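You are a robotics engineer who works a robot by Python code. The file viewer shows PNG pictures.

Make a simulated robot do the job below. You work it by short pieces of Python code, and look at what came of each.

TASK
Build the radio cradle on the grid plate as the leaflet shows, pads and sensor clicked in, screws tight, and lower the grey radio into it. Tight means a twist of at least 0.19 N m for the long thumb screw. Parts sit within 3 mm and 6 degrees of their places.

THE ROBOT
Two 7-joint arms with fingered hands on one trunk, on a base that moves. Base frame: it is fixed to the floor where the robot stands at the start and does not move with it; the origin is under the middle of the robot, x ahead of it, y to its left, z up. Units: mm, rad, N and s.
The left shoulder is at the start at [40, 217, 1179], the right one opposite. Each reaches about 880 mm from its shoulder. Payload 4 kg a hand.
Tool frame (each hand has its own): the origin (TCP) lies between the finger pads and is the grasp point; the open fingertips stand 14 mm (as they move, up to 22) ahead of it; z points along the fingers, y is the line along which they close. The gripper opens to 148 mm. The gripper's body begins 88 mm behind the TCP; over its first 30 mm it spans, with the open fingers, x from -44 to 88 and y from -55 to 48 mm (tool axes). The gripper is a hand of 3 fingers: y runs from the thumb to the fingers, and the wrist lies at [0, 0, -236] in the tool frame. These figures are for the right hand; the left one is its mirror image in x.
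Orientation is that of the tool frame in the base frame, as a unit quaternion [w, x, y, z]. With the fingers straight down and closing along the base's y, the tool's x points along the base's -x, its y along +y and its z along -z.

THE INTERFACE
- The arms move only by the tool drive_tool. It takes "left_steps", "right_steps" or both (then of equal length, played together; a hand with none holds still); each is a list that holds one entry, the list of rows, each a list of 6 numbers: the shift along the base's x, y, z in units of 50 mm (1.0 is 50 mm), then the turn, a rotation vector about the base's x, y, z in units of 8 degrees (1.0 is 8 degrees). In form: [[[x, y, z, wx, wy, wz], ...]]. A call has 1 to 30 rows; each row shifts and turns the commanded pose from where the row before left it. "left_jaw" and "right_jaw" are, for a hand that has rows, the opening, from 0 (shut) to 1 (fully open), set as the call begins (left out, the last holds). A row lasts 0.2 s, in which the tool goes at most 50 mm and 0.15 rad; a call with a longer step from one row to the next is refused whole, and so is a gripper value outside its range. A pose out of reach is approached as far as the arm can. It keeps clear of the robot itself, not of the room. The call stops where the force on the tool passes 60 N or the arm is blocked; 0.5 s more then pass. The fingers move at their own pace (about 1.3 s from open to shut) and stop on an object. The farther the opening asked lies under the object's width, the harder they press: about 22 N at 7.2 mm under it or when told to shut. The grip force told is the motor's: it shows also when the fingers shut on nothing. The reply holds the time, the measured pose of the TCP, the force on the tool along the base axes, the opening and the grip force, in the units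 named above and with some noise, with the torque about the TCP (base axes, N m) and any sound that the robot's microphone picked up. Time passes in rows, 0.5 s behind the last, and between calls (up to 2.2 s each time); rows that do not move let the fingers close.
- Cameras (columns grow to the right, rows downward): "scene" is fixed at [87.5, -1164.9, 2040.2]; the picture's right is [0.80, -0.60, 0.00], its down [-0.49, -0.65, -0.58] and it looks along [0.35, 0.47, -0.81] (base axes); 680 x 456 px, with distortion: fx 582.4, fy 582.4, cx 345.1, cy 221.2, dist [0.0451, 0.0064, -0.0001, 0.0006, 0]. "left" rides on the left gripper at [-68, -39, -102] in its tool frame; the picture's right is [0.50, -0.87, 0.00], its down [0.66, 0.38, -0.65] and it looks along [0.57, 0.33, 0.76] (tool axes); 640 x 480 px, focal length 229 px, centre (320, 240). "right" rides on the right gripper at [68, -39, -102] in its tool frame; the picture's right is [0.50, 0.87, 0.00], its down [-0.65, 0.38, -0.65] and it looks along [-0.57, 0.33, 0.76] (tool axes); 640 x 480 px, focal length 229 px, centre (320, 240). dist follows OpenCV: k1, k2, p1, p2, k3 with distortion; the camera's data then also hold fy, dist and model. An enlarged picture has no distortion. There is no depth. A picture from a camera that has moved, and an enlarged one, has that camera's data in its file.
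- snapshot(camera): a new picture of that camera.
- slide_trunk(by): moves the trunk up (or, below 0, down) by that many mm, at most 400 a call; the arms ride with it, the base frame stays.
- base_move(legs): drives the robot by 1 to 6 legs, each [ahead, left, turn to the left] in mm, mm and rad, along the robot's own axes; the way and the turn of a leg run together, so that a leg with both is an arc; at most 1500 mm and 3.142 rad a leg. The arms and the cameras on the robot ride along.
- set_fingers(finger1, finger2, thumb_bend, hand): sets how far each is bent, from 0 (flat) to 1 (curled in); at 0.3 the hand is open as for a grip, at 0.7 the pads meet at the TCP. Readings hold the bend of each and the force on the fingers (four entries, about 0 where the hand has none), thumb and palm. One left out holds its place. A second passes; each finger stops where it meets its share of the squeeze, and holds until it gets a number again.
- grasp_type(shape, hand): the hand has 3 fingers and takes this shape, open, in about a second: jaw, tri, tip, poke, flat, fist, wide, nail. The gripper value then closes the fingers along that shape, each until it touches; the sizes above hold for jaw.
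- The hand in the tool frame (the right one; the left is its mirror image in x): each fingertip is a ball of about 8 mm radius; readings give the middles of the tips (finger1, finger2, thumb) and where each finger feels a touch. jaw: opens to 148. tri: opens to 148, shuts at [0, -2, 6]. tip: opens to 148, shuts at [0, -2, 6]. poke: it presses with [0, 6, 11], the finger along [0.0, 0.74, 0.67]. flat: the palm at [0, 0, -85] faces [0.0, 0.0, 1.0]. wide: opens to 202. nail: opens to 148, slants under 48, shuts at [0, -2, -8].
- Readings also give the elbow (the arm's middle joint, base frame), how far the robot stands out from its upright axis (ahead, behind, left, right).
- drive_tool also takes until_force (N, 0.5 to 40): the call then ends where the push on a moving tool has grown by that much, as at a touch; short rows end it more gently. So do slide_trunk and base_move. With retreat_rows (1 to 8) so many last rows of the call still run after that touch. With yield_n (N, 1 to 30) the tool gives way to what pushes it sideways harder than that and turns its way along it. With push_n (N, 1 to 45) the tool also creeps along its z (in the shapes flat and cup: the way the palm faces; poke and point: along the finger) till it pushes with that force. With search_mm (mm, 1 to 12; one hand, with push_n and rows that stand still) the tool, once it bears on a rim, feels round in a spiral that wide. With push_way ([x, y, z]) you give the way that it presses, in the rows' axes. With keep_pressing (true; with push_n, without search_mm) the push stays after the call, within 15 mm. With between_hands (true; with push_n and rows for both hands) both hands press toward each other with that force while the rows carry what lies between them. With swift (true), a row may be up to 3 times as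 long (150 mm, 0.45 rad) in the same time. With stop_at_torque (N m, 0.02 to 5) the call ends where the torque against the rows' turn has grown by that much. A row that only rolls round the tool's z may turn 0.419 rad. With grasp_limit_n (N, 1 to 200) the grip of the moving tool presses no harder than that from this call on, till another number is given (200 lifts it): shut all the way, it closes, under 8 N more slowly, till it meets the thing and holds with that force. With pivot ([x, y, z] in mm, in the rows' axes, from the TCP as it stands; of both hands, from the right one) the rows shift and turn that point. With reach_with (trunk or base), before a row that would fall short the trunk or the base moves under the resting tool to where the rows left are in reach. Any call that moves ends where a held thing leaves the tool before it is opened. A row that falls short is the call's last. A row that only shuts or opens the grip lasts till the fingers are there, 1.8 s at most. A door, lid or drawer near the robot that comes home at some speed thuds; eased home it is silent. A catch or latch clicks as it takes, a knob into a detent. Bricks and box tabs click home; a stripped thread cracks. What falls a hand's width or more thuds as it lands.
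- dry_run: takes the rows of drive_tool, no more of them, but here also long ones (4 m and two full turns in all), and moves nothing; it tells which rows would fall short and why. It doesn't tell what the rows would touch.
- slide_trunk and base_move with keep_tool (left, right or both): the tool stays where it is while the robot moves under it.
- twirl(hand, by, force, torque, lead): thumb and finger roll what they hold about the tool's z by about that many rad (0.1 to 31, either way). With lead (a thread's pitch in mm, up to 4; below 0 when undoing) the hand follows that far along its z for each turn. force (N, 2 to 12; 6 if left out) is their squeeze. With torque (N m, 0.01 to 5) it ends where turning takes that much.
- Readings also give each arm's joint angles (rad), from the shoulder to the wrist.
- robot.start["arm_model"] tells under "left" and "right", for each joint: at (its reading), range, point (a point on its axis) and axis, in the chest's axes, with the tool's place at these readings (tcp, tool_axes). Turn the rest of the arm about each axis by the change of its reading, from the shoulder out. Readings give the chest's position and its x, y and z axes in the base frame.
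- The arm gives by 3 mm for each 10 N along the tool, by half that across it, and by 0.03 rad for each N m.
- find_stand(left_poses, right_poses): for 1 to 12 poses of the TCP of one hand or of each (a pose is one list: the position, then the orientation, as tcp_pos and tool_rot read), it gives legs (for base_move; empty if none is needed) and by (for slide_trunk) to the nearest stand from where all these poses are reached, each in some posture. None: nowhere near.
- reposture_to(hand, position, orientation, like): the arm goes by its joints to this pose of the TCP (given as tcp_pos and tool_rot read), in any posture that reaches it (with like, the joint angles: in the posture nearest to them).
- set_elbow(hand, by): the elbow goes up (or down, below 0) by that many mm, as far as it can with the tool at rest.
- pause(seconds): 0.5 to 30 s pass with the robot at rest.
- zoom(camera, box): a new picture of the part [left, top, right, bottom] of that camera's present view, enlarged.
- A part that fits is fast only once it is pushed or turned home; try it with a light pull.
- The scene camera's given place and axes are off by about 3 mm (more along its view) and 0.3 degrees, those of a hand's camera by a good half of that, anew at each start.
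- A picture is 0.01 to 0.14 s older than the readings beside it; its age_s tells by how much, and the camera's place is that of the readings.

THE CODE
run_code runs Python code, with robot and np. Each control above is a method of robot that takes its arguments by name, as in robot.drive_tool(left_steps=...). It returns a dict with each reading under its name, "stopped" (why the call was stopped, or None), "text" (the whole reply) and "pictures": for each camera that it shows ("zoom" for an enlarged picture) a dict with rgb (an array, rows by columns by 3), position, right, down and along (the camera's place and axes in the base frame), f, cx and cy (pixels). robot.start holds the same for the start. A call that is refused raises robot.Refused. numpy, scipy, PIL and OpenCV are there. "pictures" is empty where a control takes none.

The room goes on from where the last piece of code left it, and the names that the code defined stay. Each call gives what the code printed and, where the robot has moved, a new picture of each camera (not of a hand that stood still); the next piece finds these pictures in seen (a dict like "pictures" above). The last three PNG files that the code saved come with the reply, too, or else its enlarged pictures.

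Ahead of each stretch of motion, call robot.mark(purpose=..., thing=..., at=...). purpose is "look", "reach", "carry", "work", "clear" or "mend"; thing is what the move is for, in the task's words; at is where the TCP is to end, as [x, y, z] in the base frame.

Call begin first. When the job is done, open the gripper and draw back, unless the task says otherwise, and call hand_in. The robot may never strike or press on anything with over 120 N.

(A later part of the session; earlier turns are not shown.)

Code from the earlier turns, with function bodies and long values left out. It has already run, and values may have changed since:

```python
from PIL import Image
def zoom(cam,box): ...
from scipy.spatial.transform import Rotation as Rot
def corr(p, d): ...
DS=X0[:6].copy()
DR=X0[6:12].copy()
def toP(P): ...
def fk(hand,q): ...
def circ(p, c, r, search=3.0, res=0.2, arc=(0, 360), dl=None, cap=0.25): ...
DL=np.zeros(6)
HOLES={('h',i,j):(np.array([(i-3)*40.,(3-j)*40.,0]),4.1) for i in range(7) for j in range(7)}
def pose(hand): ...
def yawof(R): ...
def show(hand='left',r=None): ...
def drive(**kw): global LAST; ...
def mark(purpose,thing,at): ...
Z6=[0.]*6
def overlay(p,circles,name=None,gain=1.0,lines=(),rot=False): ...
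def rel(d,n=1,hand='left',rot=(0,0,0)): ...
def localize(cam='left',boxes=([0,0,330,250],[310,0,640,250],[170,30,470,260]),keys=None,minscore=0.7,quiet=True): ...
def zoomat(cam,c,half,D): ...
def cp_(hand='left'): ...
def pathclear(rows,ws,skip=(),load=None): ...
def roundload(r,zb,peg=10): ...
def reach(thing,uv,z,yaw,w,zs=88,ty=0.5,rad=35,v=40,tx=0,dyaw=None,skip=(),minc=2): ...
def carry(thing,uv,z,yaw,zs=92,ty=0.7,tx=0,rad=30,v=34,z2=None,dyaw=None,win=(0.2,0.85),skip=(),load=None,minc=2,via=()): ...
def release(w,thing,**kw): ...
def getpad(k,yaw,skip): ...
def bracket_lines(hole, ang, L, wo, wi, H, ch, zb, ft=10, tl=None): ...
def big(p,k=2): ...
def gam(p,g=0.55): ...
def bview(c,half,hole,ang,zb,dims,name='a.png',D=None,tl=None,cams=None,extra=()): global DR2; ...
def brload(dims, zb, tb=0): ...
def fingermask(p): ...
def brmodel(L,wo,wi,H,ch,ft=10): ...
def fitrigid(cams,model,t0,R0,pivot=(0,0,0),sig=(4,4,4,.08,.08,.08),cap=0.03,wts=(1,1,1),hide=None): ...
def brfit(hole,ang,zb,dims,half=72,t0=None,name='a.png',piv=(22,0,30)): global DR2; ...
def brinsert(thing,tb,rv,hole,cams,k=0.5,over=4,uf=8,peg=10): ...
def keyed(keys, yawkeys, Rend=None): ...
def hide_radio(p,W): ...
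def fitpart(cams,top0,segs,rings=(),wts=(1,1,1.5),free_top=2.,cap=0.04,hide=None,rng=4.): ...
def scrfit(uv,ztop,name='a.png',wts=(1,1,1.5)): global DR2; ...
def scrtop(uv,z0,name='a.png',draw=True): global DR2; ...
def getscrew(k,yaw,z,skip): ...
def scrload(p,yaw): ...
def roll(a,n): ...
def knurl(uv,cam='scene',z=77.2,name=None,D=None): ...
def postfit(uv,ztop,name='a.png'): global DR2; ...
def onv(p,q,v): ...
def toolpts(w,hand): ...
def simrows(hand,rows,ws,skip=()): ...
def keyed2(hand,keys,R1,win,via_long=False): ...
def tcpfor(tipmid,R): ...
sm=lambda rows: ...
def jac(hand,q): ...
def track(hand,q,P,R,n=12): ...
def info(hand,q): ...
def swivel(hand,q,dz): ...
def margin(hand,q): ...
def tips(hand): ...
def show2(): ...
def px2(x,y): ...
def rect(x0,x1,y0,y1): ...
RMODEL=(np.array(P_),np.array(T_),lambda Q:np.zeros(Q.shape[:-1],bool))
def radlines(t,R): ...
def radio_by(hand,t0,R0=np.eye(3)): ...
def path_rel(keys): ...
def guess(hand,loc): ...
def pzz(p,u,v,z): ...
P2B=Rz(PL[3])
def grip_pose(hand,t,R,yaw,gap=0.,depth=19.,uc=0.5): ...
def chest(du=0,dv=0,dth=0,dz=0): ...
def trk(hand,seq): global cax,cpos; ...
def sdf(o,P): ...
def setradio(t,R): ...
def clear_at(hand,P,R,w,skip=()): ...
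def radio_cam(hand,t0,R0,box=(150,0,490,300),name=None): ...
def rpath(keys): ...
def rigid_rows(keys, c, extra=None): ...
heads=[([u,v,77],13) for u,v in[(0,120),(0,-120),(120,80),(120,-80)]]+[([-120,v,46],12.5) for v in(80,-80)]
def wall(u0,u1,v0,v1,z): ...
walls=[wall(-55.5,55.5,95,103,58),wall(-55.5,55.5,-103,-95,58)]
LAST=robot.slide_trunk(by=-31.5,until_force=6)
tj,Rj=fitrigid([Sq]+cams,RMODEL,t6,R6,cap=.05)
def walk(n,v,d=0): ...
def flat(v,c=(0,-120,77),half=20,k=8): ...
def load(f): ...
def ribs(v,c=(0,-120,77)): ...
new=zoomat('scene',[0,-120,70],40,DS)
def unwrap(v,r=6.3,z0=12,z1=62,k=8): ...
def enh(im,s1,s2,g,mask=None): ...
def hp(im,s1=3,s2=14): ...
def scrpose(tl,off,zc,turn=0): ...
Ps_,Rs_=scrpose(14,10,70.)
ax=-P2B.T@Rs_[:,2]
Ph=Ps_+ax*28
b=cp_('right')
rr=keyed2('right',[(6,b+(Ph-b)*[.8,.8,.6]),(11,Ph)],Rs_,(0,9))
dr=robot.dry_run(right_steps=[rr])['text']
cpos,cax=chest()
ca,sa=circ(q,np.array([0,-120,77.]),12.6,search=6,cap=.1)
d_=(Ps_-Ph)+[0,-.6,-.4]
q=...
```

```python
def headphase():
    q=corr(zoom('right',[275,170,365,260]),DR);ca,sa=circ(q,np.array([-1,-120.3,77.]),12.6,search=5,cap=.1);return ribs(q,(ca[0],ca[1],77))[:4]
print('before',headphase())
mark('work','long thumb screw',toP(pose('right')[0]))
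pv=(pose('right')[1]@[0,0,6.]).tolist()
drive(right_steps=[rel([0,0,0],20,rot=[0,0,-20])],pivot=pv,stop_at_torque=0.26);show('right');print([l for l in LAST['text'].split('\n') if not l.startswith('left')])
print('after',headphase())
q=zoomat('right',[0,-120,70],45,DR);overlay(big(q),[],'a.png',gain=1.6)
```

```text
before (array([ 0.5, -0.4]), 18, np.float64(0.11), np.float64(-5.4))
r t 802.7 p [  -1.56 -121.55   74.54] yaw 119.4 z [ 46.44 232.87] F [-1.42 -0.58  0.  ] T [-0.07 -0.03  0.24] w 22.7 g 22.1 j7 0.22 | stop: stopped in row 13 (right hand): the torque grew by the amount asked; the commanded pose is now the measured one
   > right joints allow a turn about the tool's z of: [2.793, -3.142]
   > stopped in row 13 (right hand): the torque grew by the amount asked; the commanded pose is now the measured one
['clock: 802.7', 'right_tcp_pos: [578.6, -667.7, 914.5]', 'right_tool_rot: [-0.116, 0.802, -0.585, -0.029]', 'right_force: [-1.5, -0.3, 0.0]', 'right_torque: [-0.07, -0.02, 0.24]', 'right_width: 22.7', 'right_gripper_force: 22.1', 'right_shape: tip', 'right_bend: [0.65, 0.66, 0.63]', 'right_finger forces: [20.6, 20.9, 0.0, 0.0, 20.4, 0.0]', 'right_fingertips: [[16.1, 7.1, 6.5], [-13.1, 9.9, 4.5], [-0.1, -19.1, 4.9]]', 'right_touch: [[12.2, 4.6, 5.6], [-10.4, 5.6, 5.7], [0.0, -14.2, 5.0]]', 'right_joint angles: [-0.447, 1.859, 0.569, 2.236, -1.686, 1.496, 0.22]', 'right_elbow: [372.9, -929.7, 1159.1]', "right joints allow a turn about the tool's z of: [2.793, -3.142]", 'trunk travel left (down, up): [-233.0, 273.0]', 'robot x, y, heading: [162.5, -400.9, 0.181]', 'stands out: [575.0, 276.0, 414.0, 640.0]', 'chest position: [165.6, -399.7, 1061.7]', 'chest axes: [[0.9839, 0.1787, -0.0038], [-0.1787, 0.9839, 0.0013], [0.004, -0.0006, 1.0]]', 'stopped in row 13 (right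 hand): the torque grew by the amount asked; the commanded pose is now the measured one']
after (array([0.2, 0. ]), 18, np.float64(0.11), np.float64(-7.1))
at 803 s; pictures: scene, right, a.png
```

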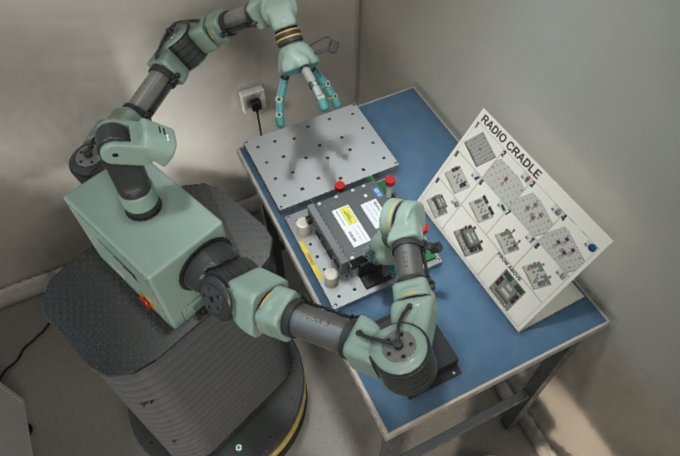

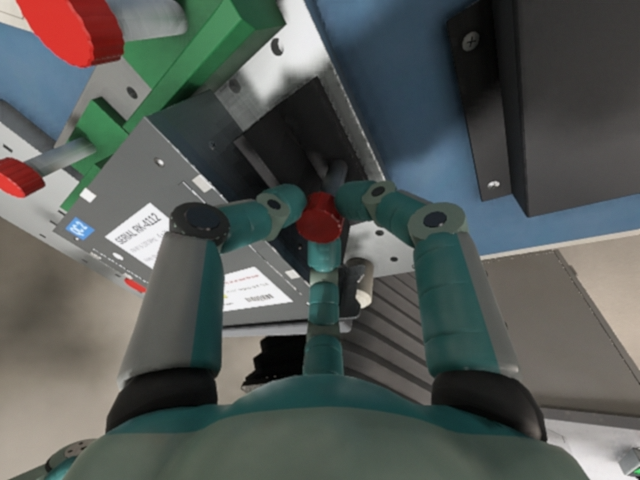

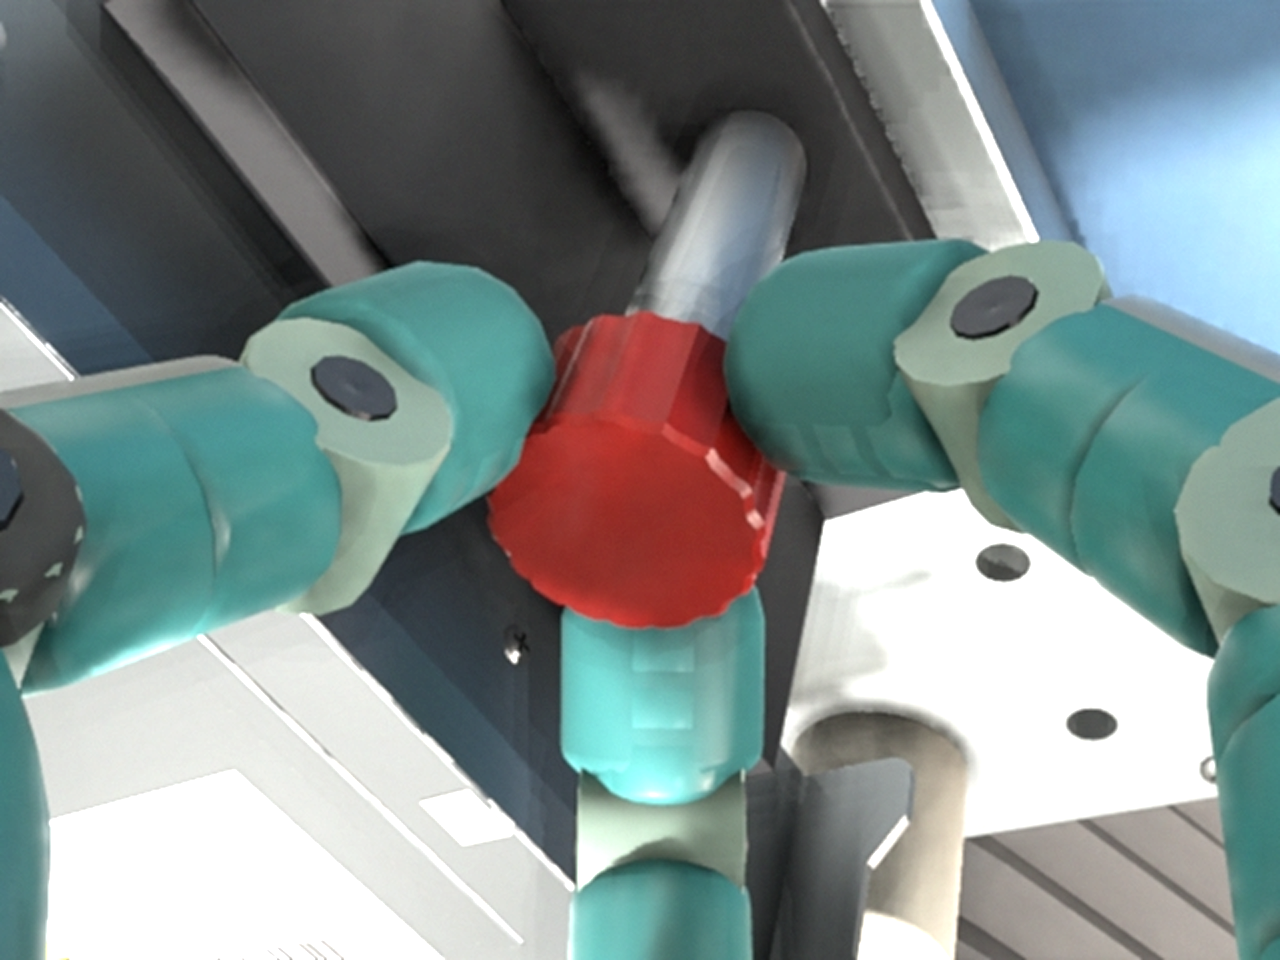

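```python
axn=-P2B.T@pose('right')[1][:,2];b=cp_('right')
r1=[Z6]*2+path_rel([(4,axn*42)])[0]
print(simrows('right',r1,lambda i:[35])[0][:3])
mark('clear','long thumb screw',b+axn*42+[-10,-110,120])
drive(right_steps=[r1],right_jaw=35/148);print(LAST['stopped']);show('right')
r2=path_rel([(3,[-3,-35,55]),(7,[-10,-110,120])])[0]
print(simrows('right',r2,lambda i:[35,80] if i<1 else [148])[0][:3]);dr=robot.dry_run(right_steps=[r2])['text'];print(dr[:100])
if dr.startswith('every row') and LAST['stopped'] is None:
    drive(right_steps=[r2],right_jaw=1);print(LAST['stopped']);show('right')
```

```text
[(2.5, 'T1', 2), (3.0, 'radio', 0), (5.8, 'BRw', 0)]
None
r t 805.2 p [  -3.72 -130.52  116.54] yaw 119.0 z [ 47.28 232.66] F [-0.24 -0.86  0.3 ] T [0.06 0.01 0.03] w 35.1 g 0.1 j7 0.136 | stop: None
   > right joints allow a turn about the tool's z of: [2.793, -3.142]
[(30.9, 'radio', 0), (32.2, 'T1', 0), (41.9, 'earR', 0)]
every row is in reach
right fingertips at the last pose, as now bent (base frame): [[541.0, -806.0, 
None
r t 807.2 p [ -13.63 -241.43  235.84] yaw 119.0 z [ 47.28 232.66] F [ 0.47 -0.32 -0.3 ] T [0.05 0.02 0.03] w 147.6 g 0.0 j7 -0.503 | stop: None
   > right joints allow a turn about the tool's z of: [3.665, -2.443]
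at 807 s; pictures: scene, right
```

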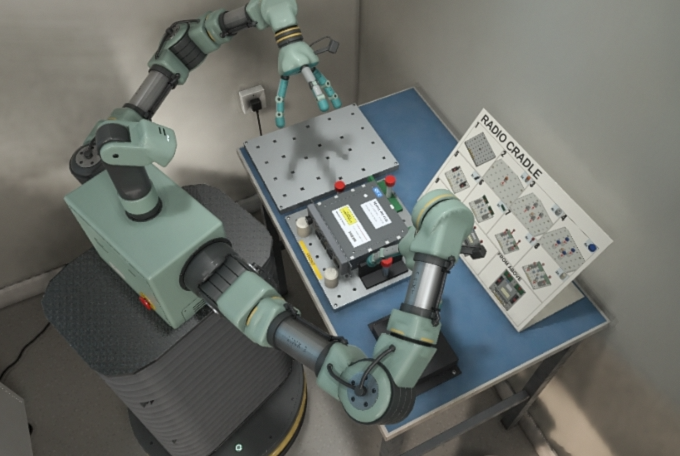

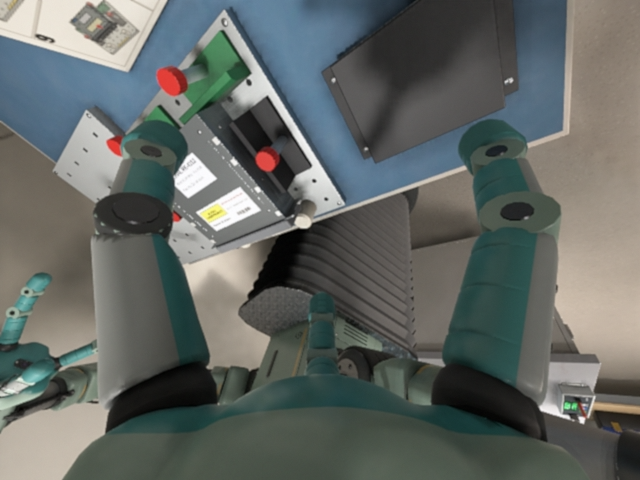

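```python
Sq=zoomat('scene',[0,0,40],185,DS)
Lq=corr(zoom('left',[120,0,440,240]),DL);Rq=corr(zoom('right',[110,20,370,260]),DR)
tf,Rf_=fitrigid([Sq,Lq,Rq],RMODEL,tj,Rj,cap=.05);print('radio',tf,np.degrees(Rot.from_matrix(Rf_).as_rotvec()))
for v_ in(80,-80):
    q=zoomat('scene',[-120,v_,30],40,DS);print('post',circ(q,np.array([-120,v_,46.]),12.3,search=3,cap=.1))
print('ribs',ribs(zoomat('scene',[0,-120,70],40,DS))[:4],'; before the check',ribs(new)[:4])
overlay(big(Sq),heads,'a.png',gain=1.15,lines=walls[1:])
overlay(big(Rq),heads[1:2],'b.png',gain=1.2)
Image.fromarray(big(zoom('scene',[484,268,532,314]))['rgb']).save('c.png')
```

```text
fit n [444, 490, 350] med 0.43 sd [0.04 0.05 0.06 0.05 0.08 0.04]
radio [-0.62  0.82 84.34] [-0.03 -0.16  0.53]
post (array([-121.02,   81.05,   46.  ]), np.float64(0.9588141197959582))
post (array([-120.04,  -79.76,   46.  ]), np.float64(0.8576102821777264))
ribs (array([ 0.3, -1.1]), 20, np.float64(0.12), np.float64(-4.4)) ; before the check (array([-0.1,  0.1]), 18, np.float64(0.12), np.float64(-7.2))
at 807 s; pictures: a.png, b.png, c.png
```

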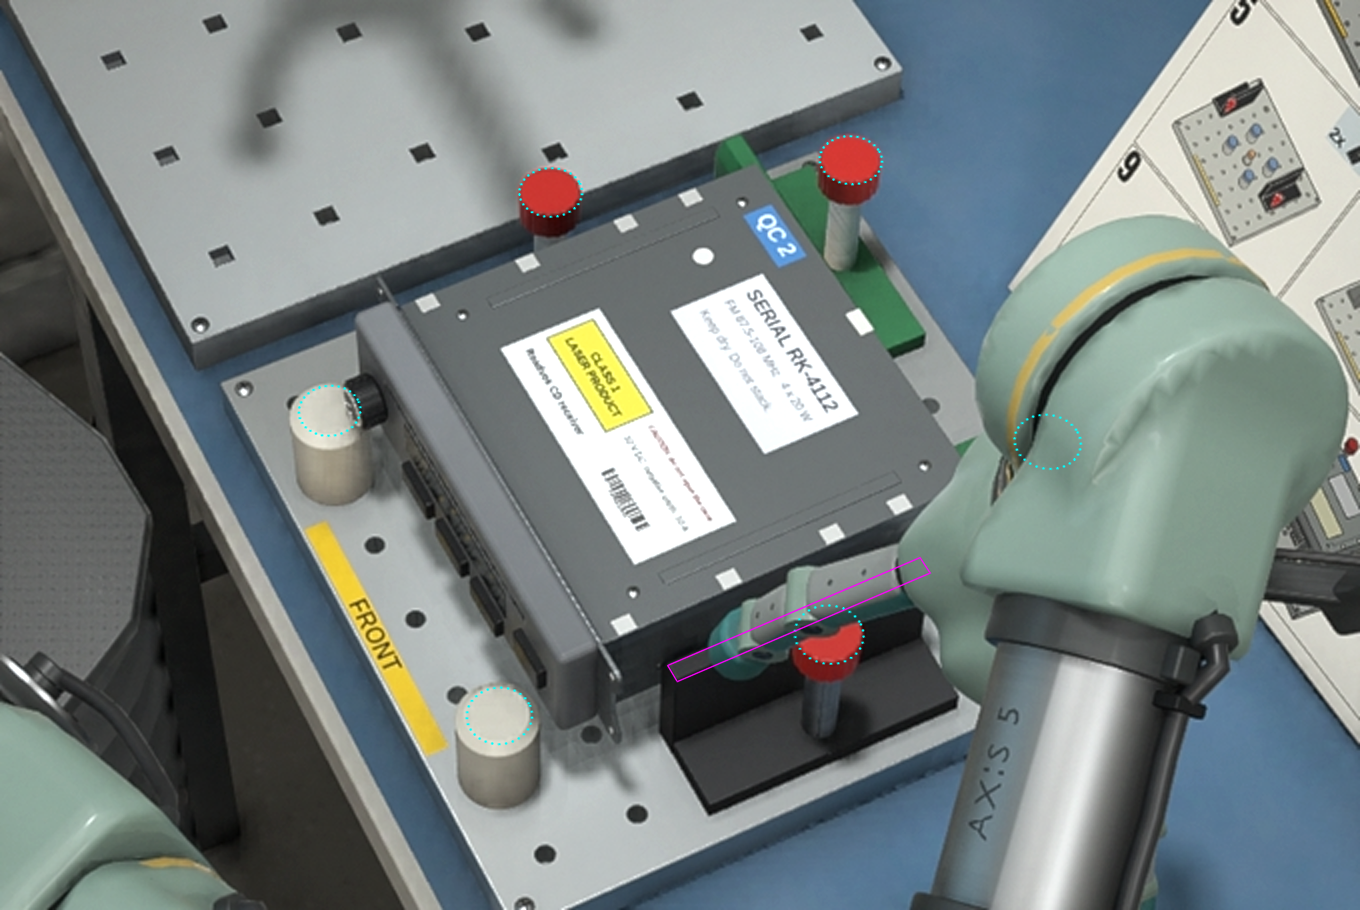

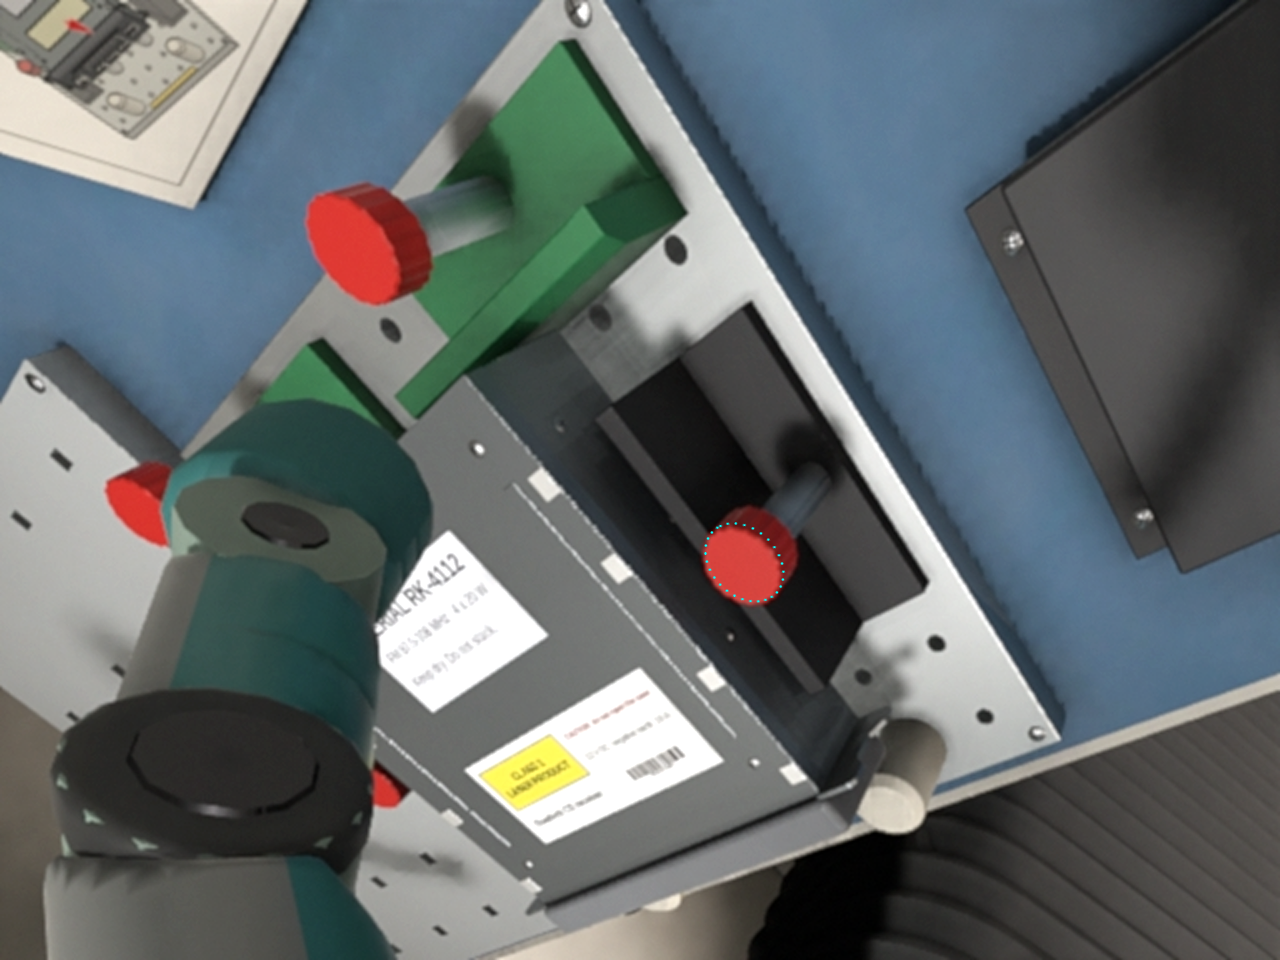

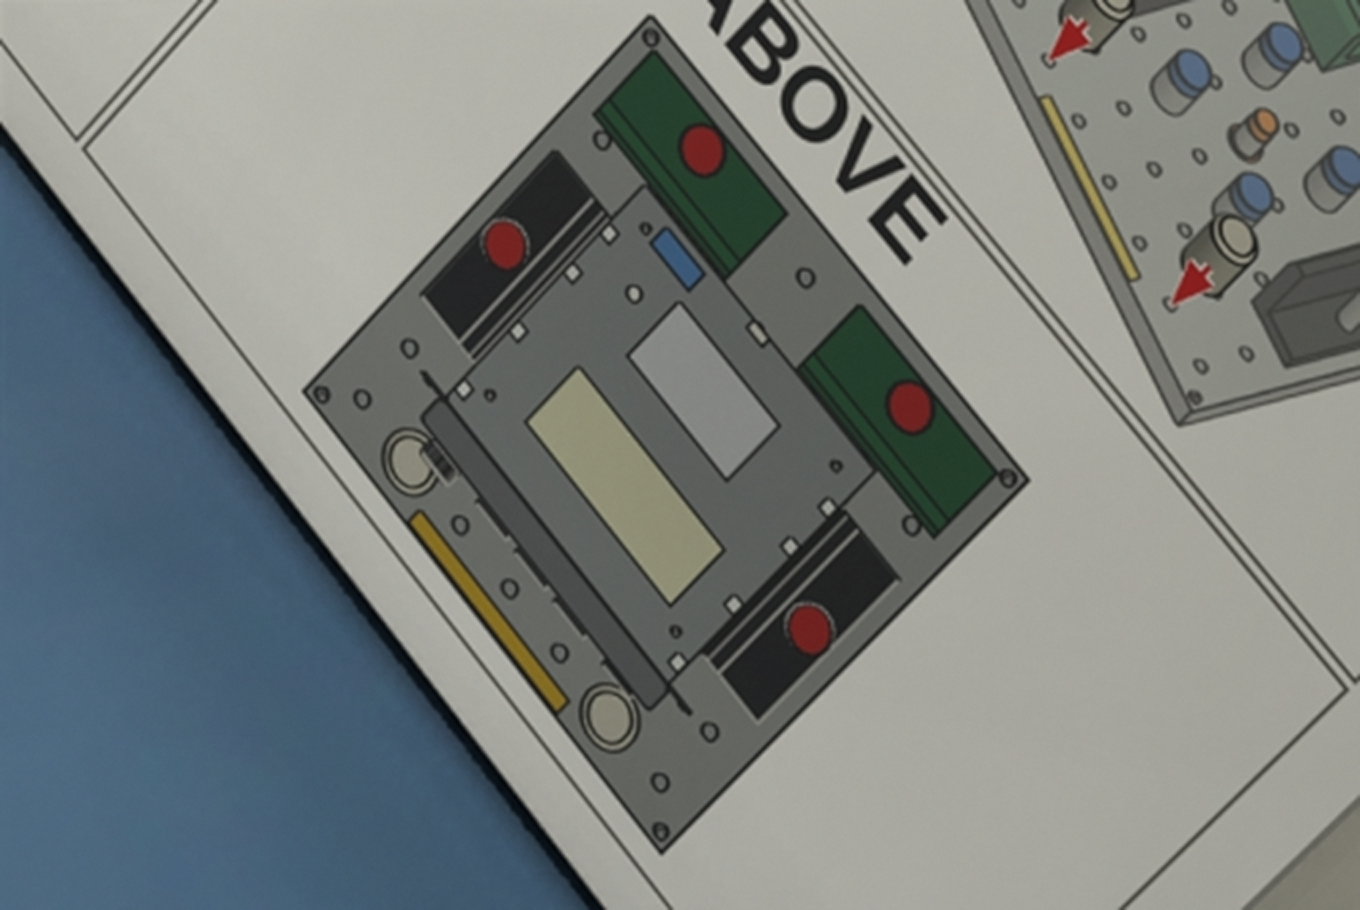

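```python
a_=corr(load('pics/3246_zoom.json'),DS);b_=zoomat('scene',[0,0,90],170,DS)
for v in(a_,b_): print(circ(v,np.array([-120,80,46.5]),12.3,search=3,cap=.1))
Image.fromarray(np.hstack([flat(v,(-120,80,46.5),half=45,k=6) for v in(a_,b_)])).save('a.png')
overlay(big(zoomat('scene',[-118,78,35],40,DS)),[([-120,80,46.5],12.3),([-120,80,0],16.3)],'b.png',gain=1.2)
```

```text
(array([-119.75,   80.65,   46.5 ]), np.float64(0.9332192515333494))
(array([-120.99,   81.79,   46.5 ]), np.float64(1.1565519054109852))
at 807 s; pictures: a.png, b.png
```

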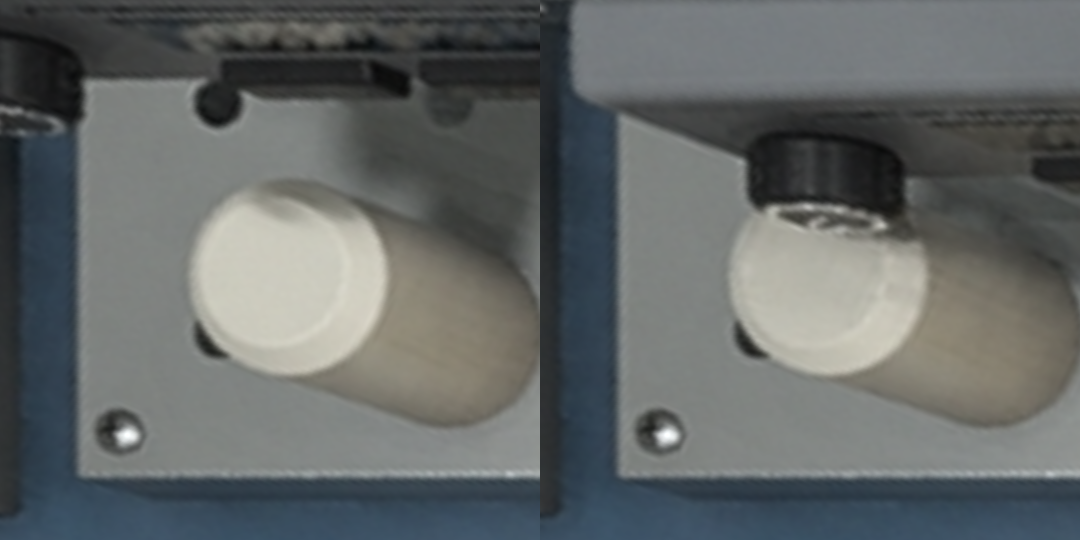

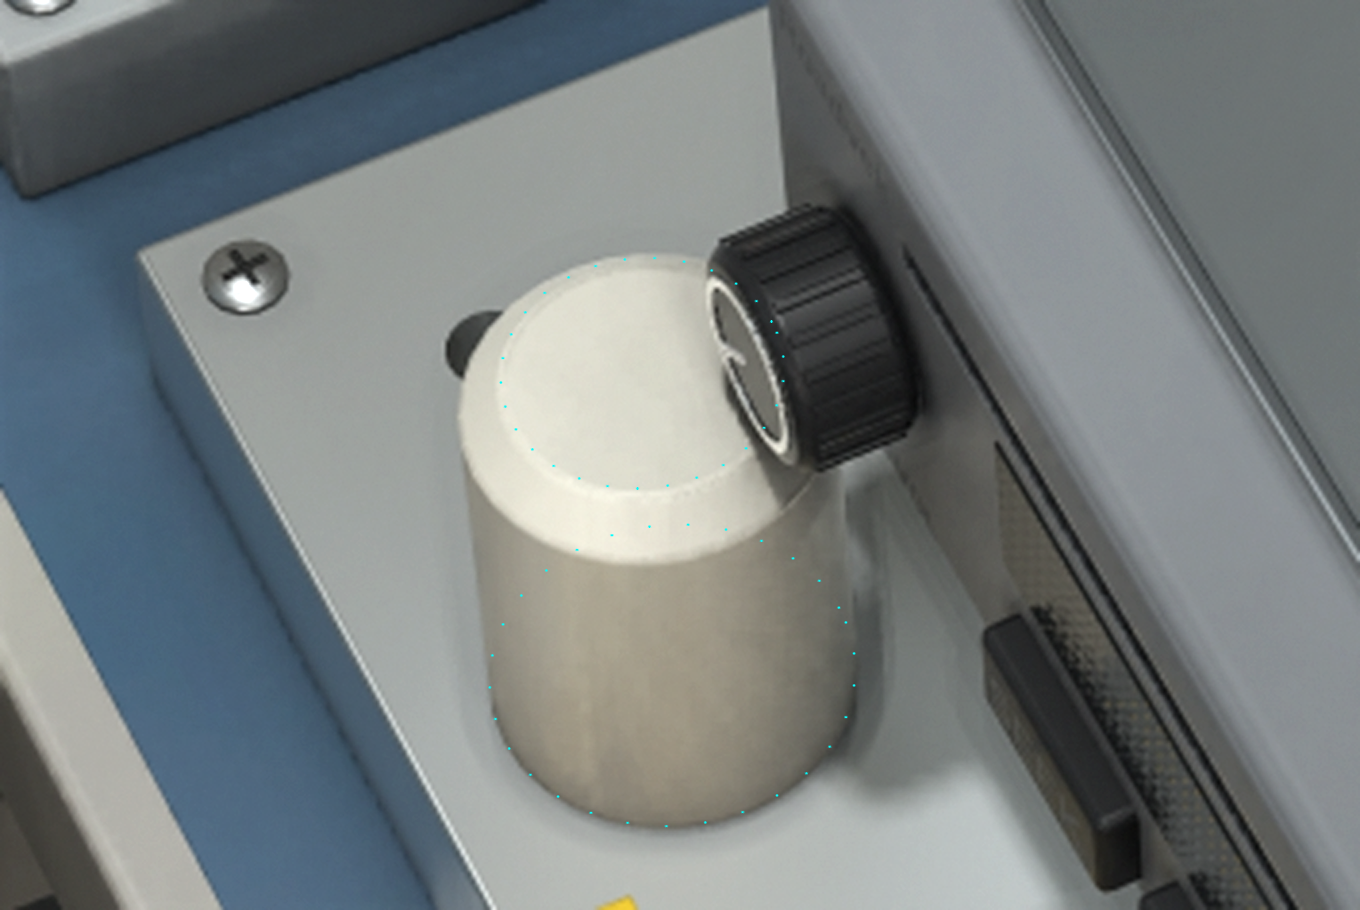

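Request:
hand_in()

```text
Handed in.
```

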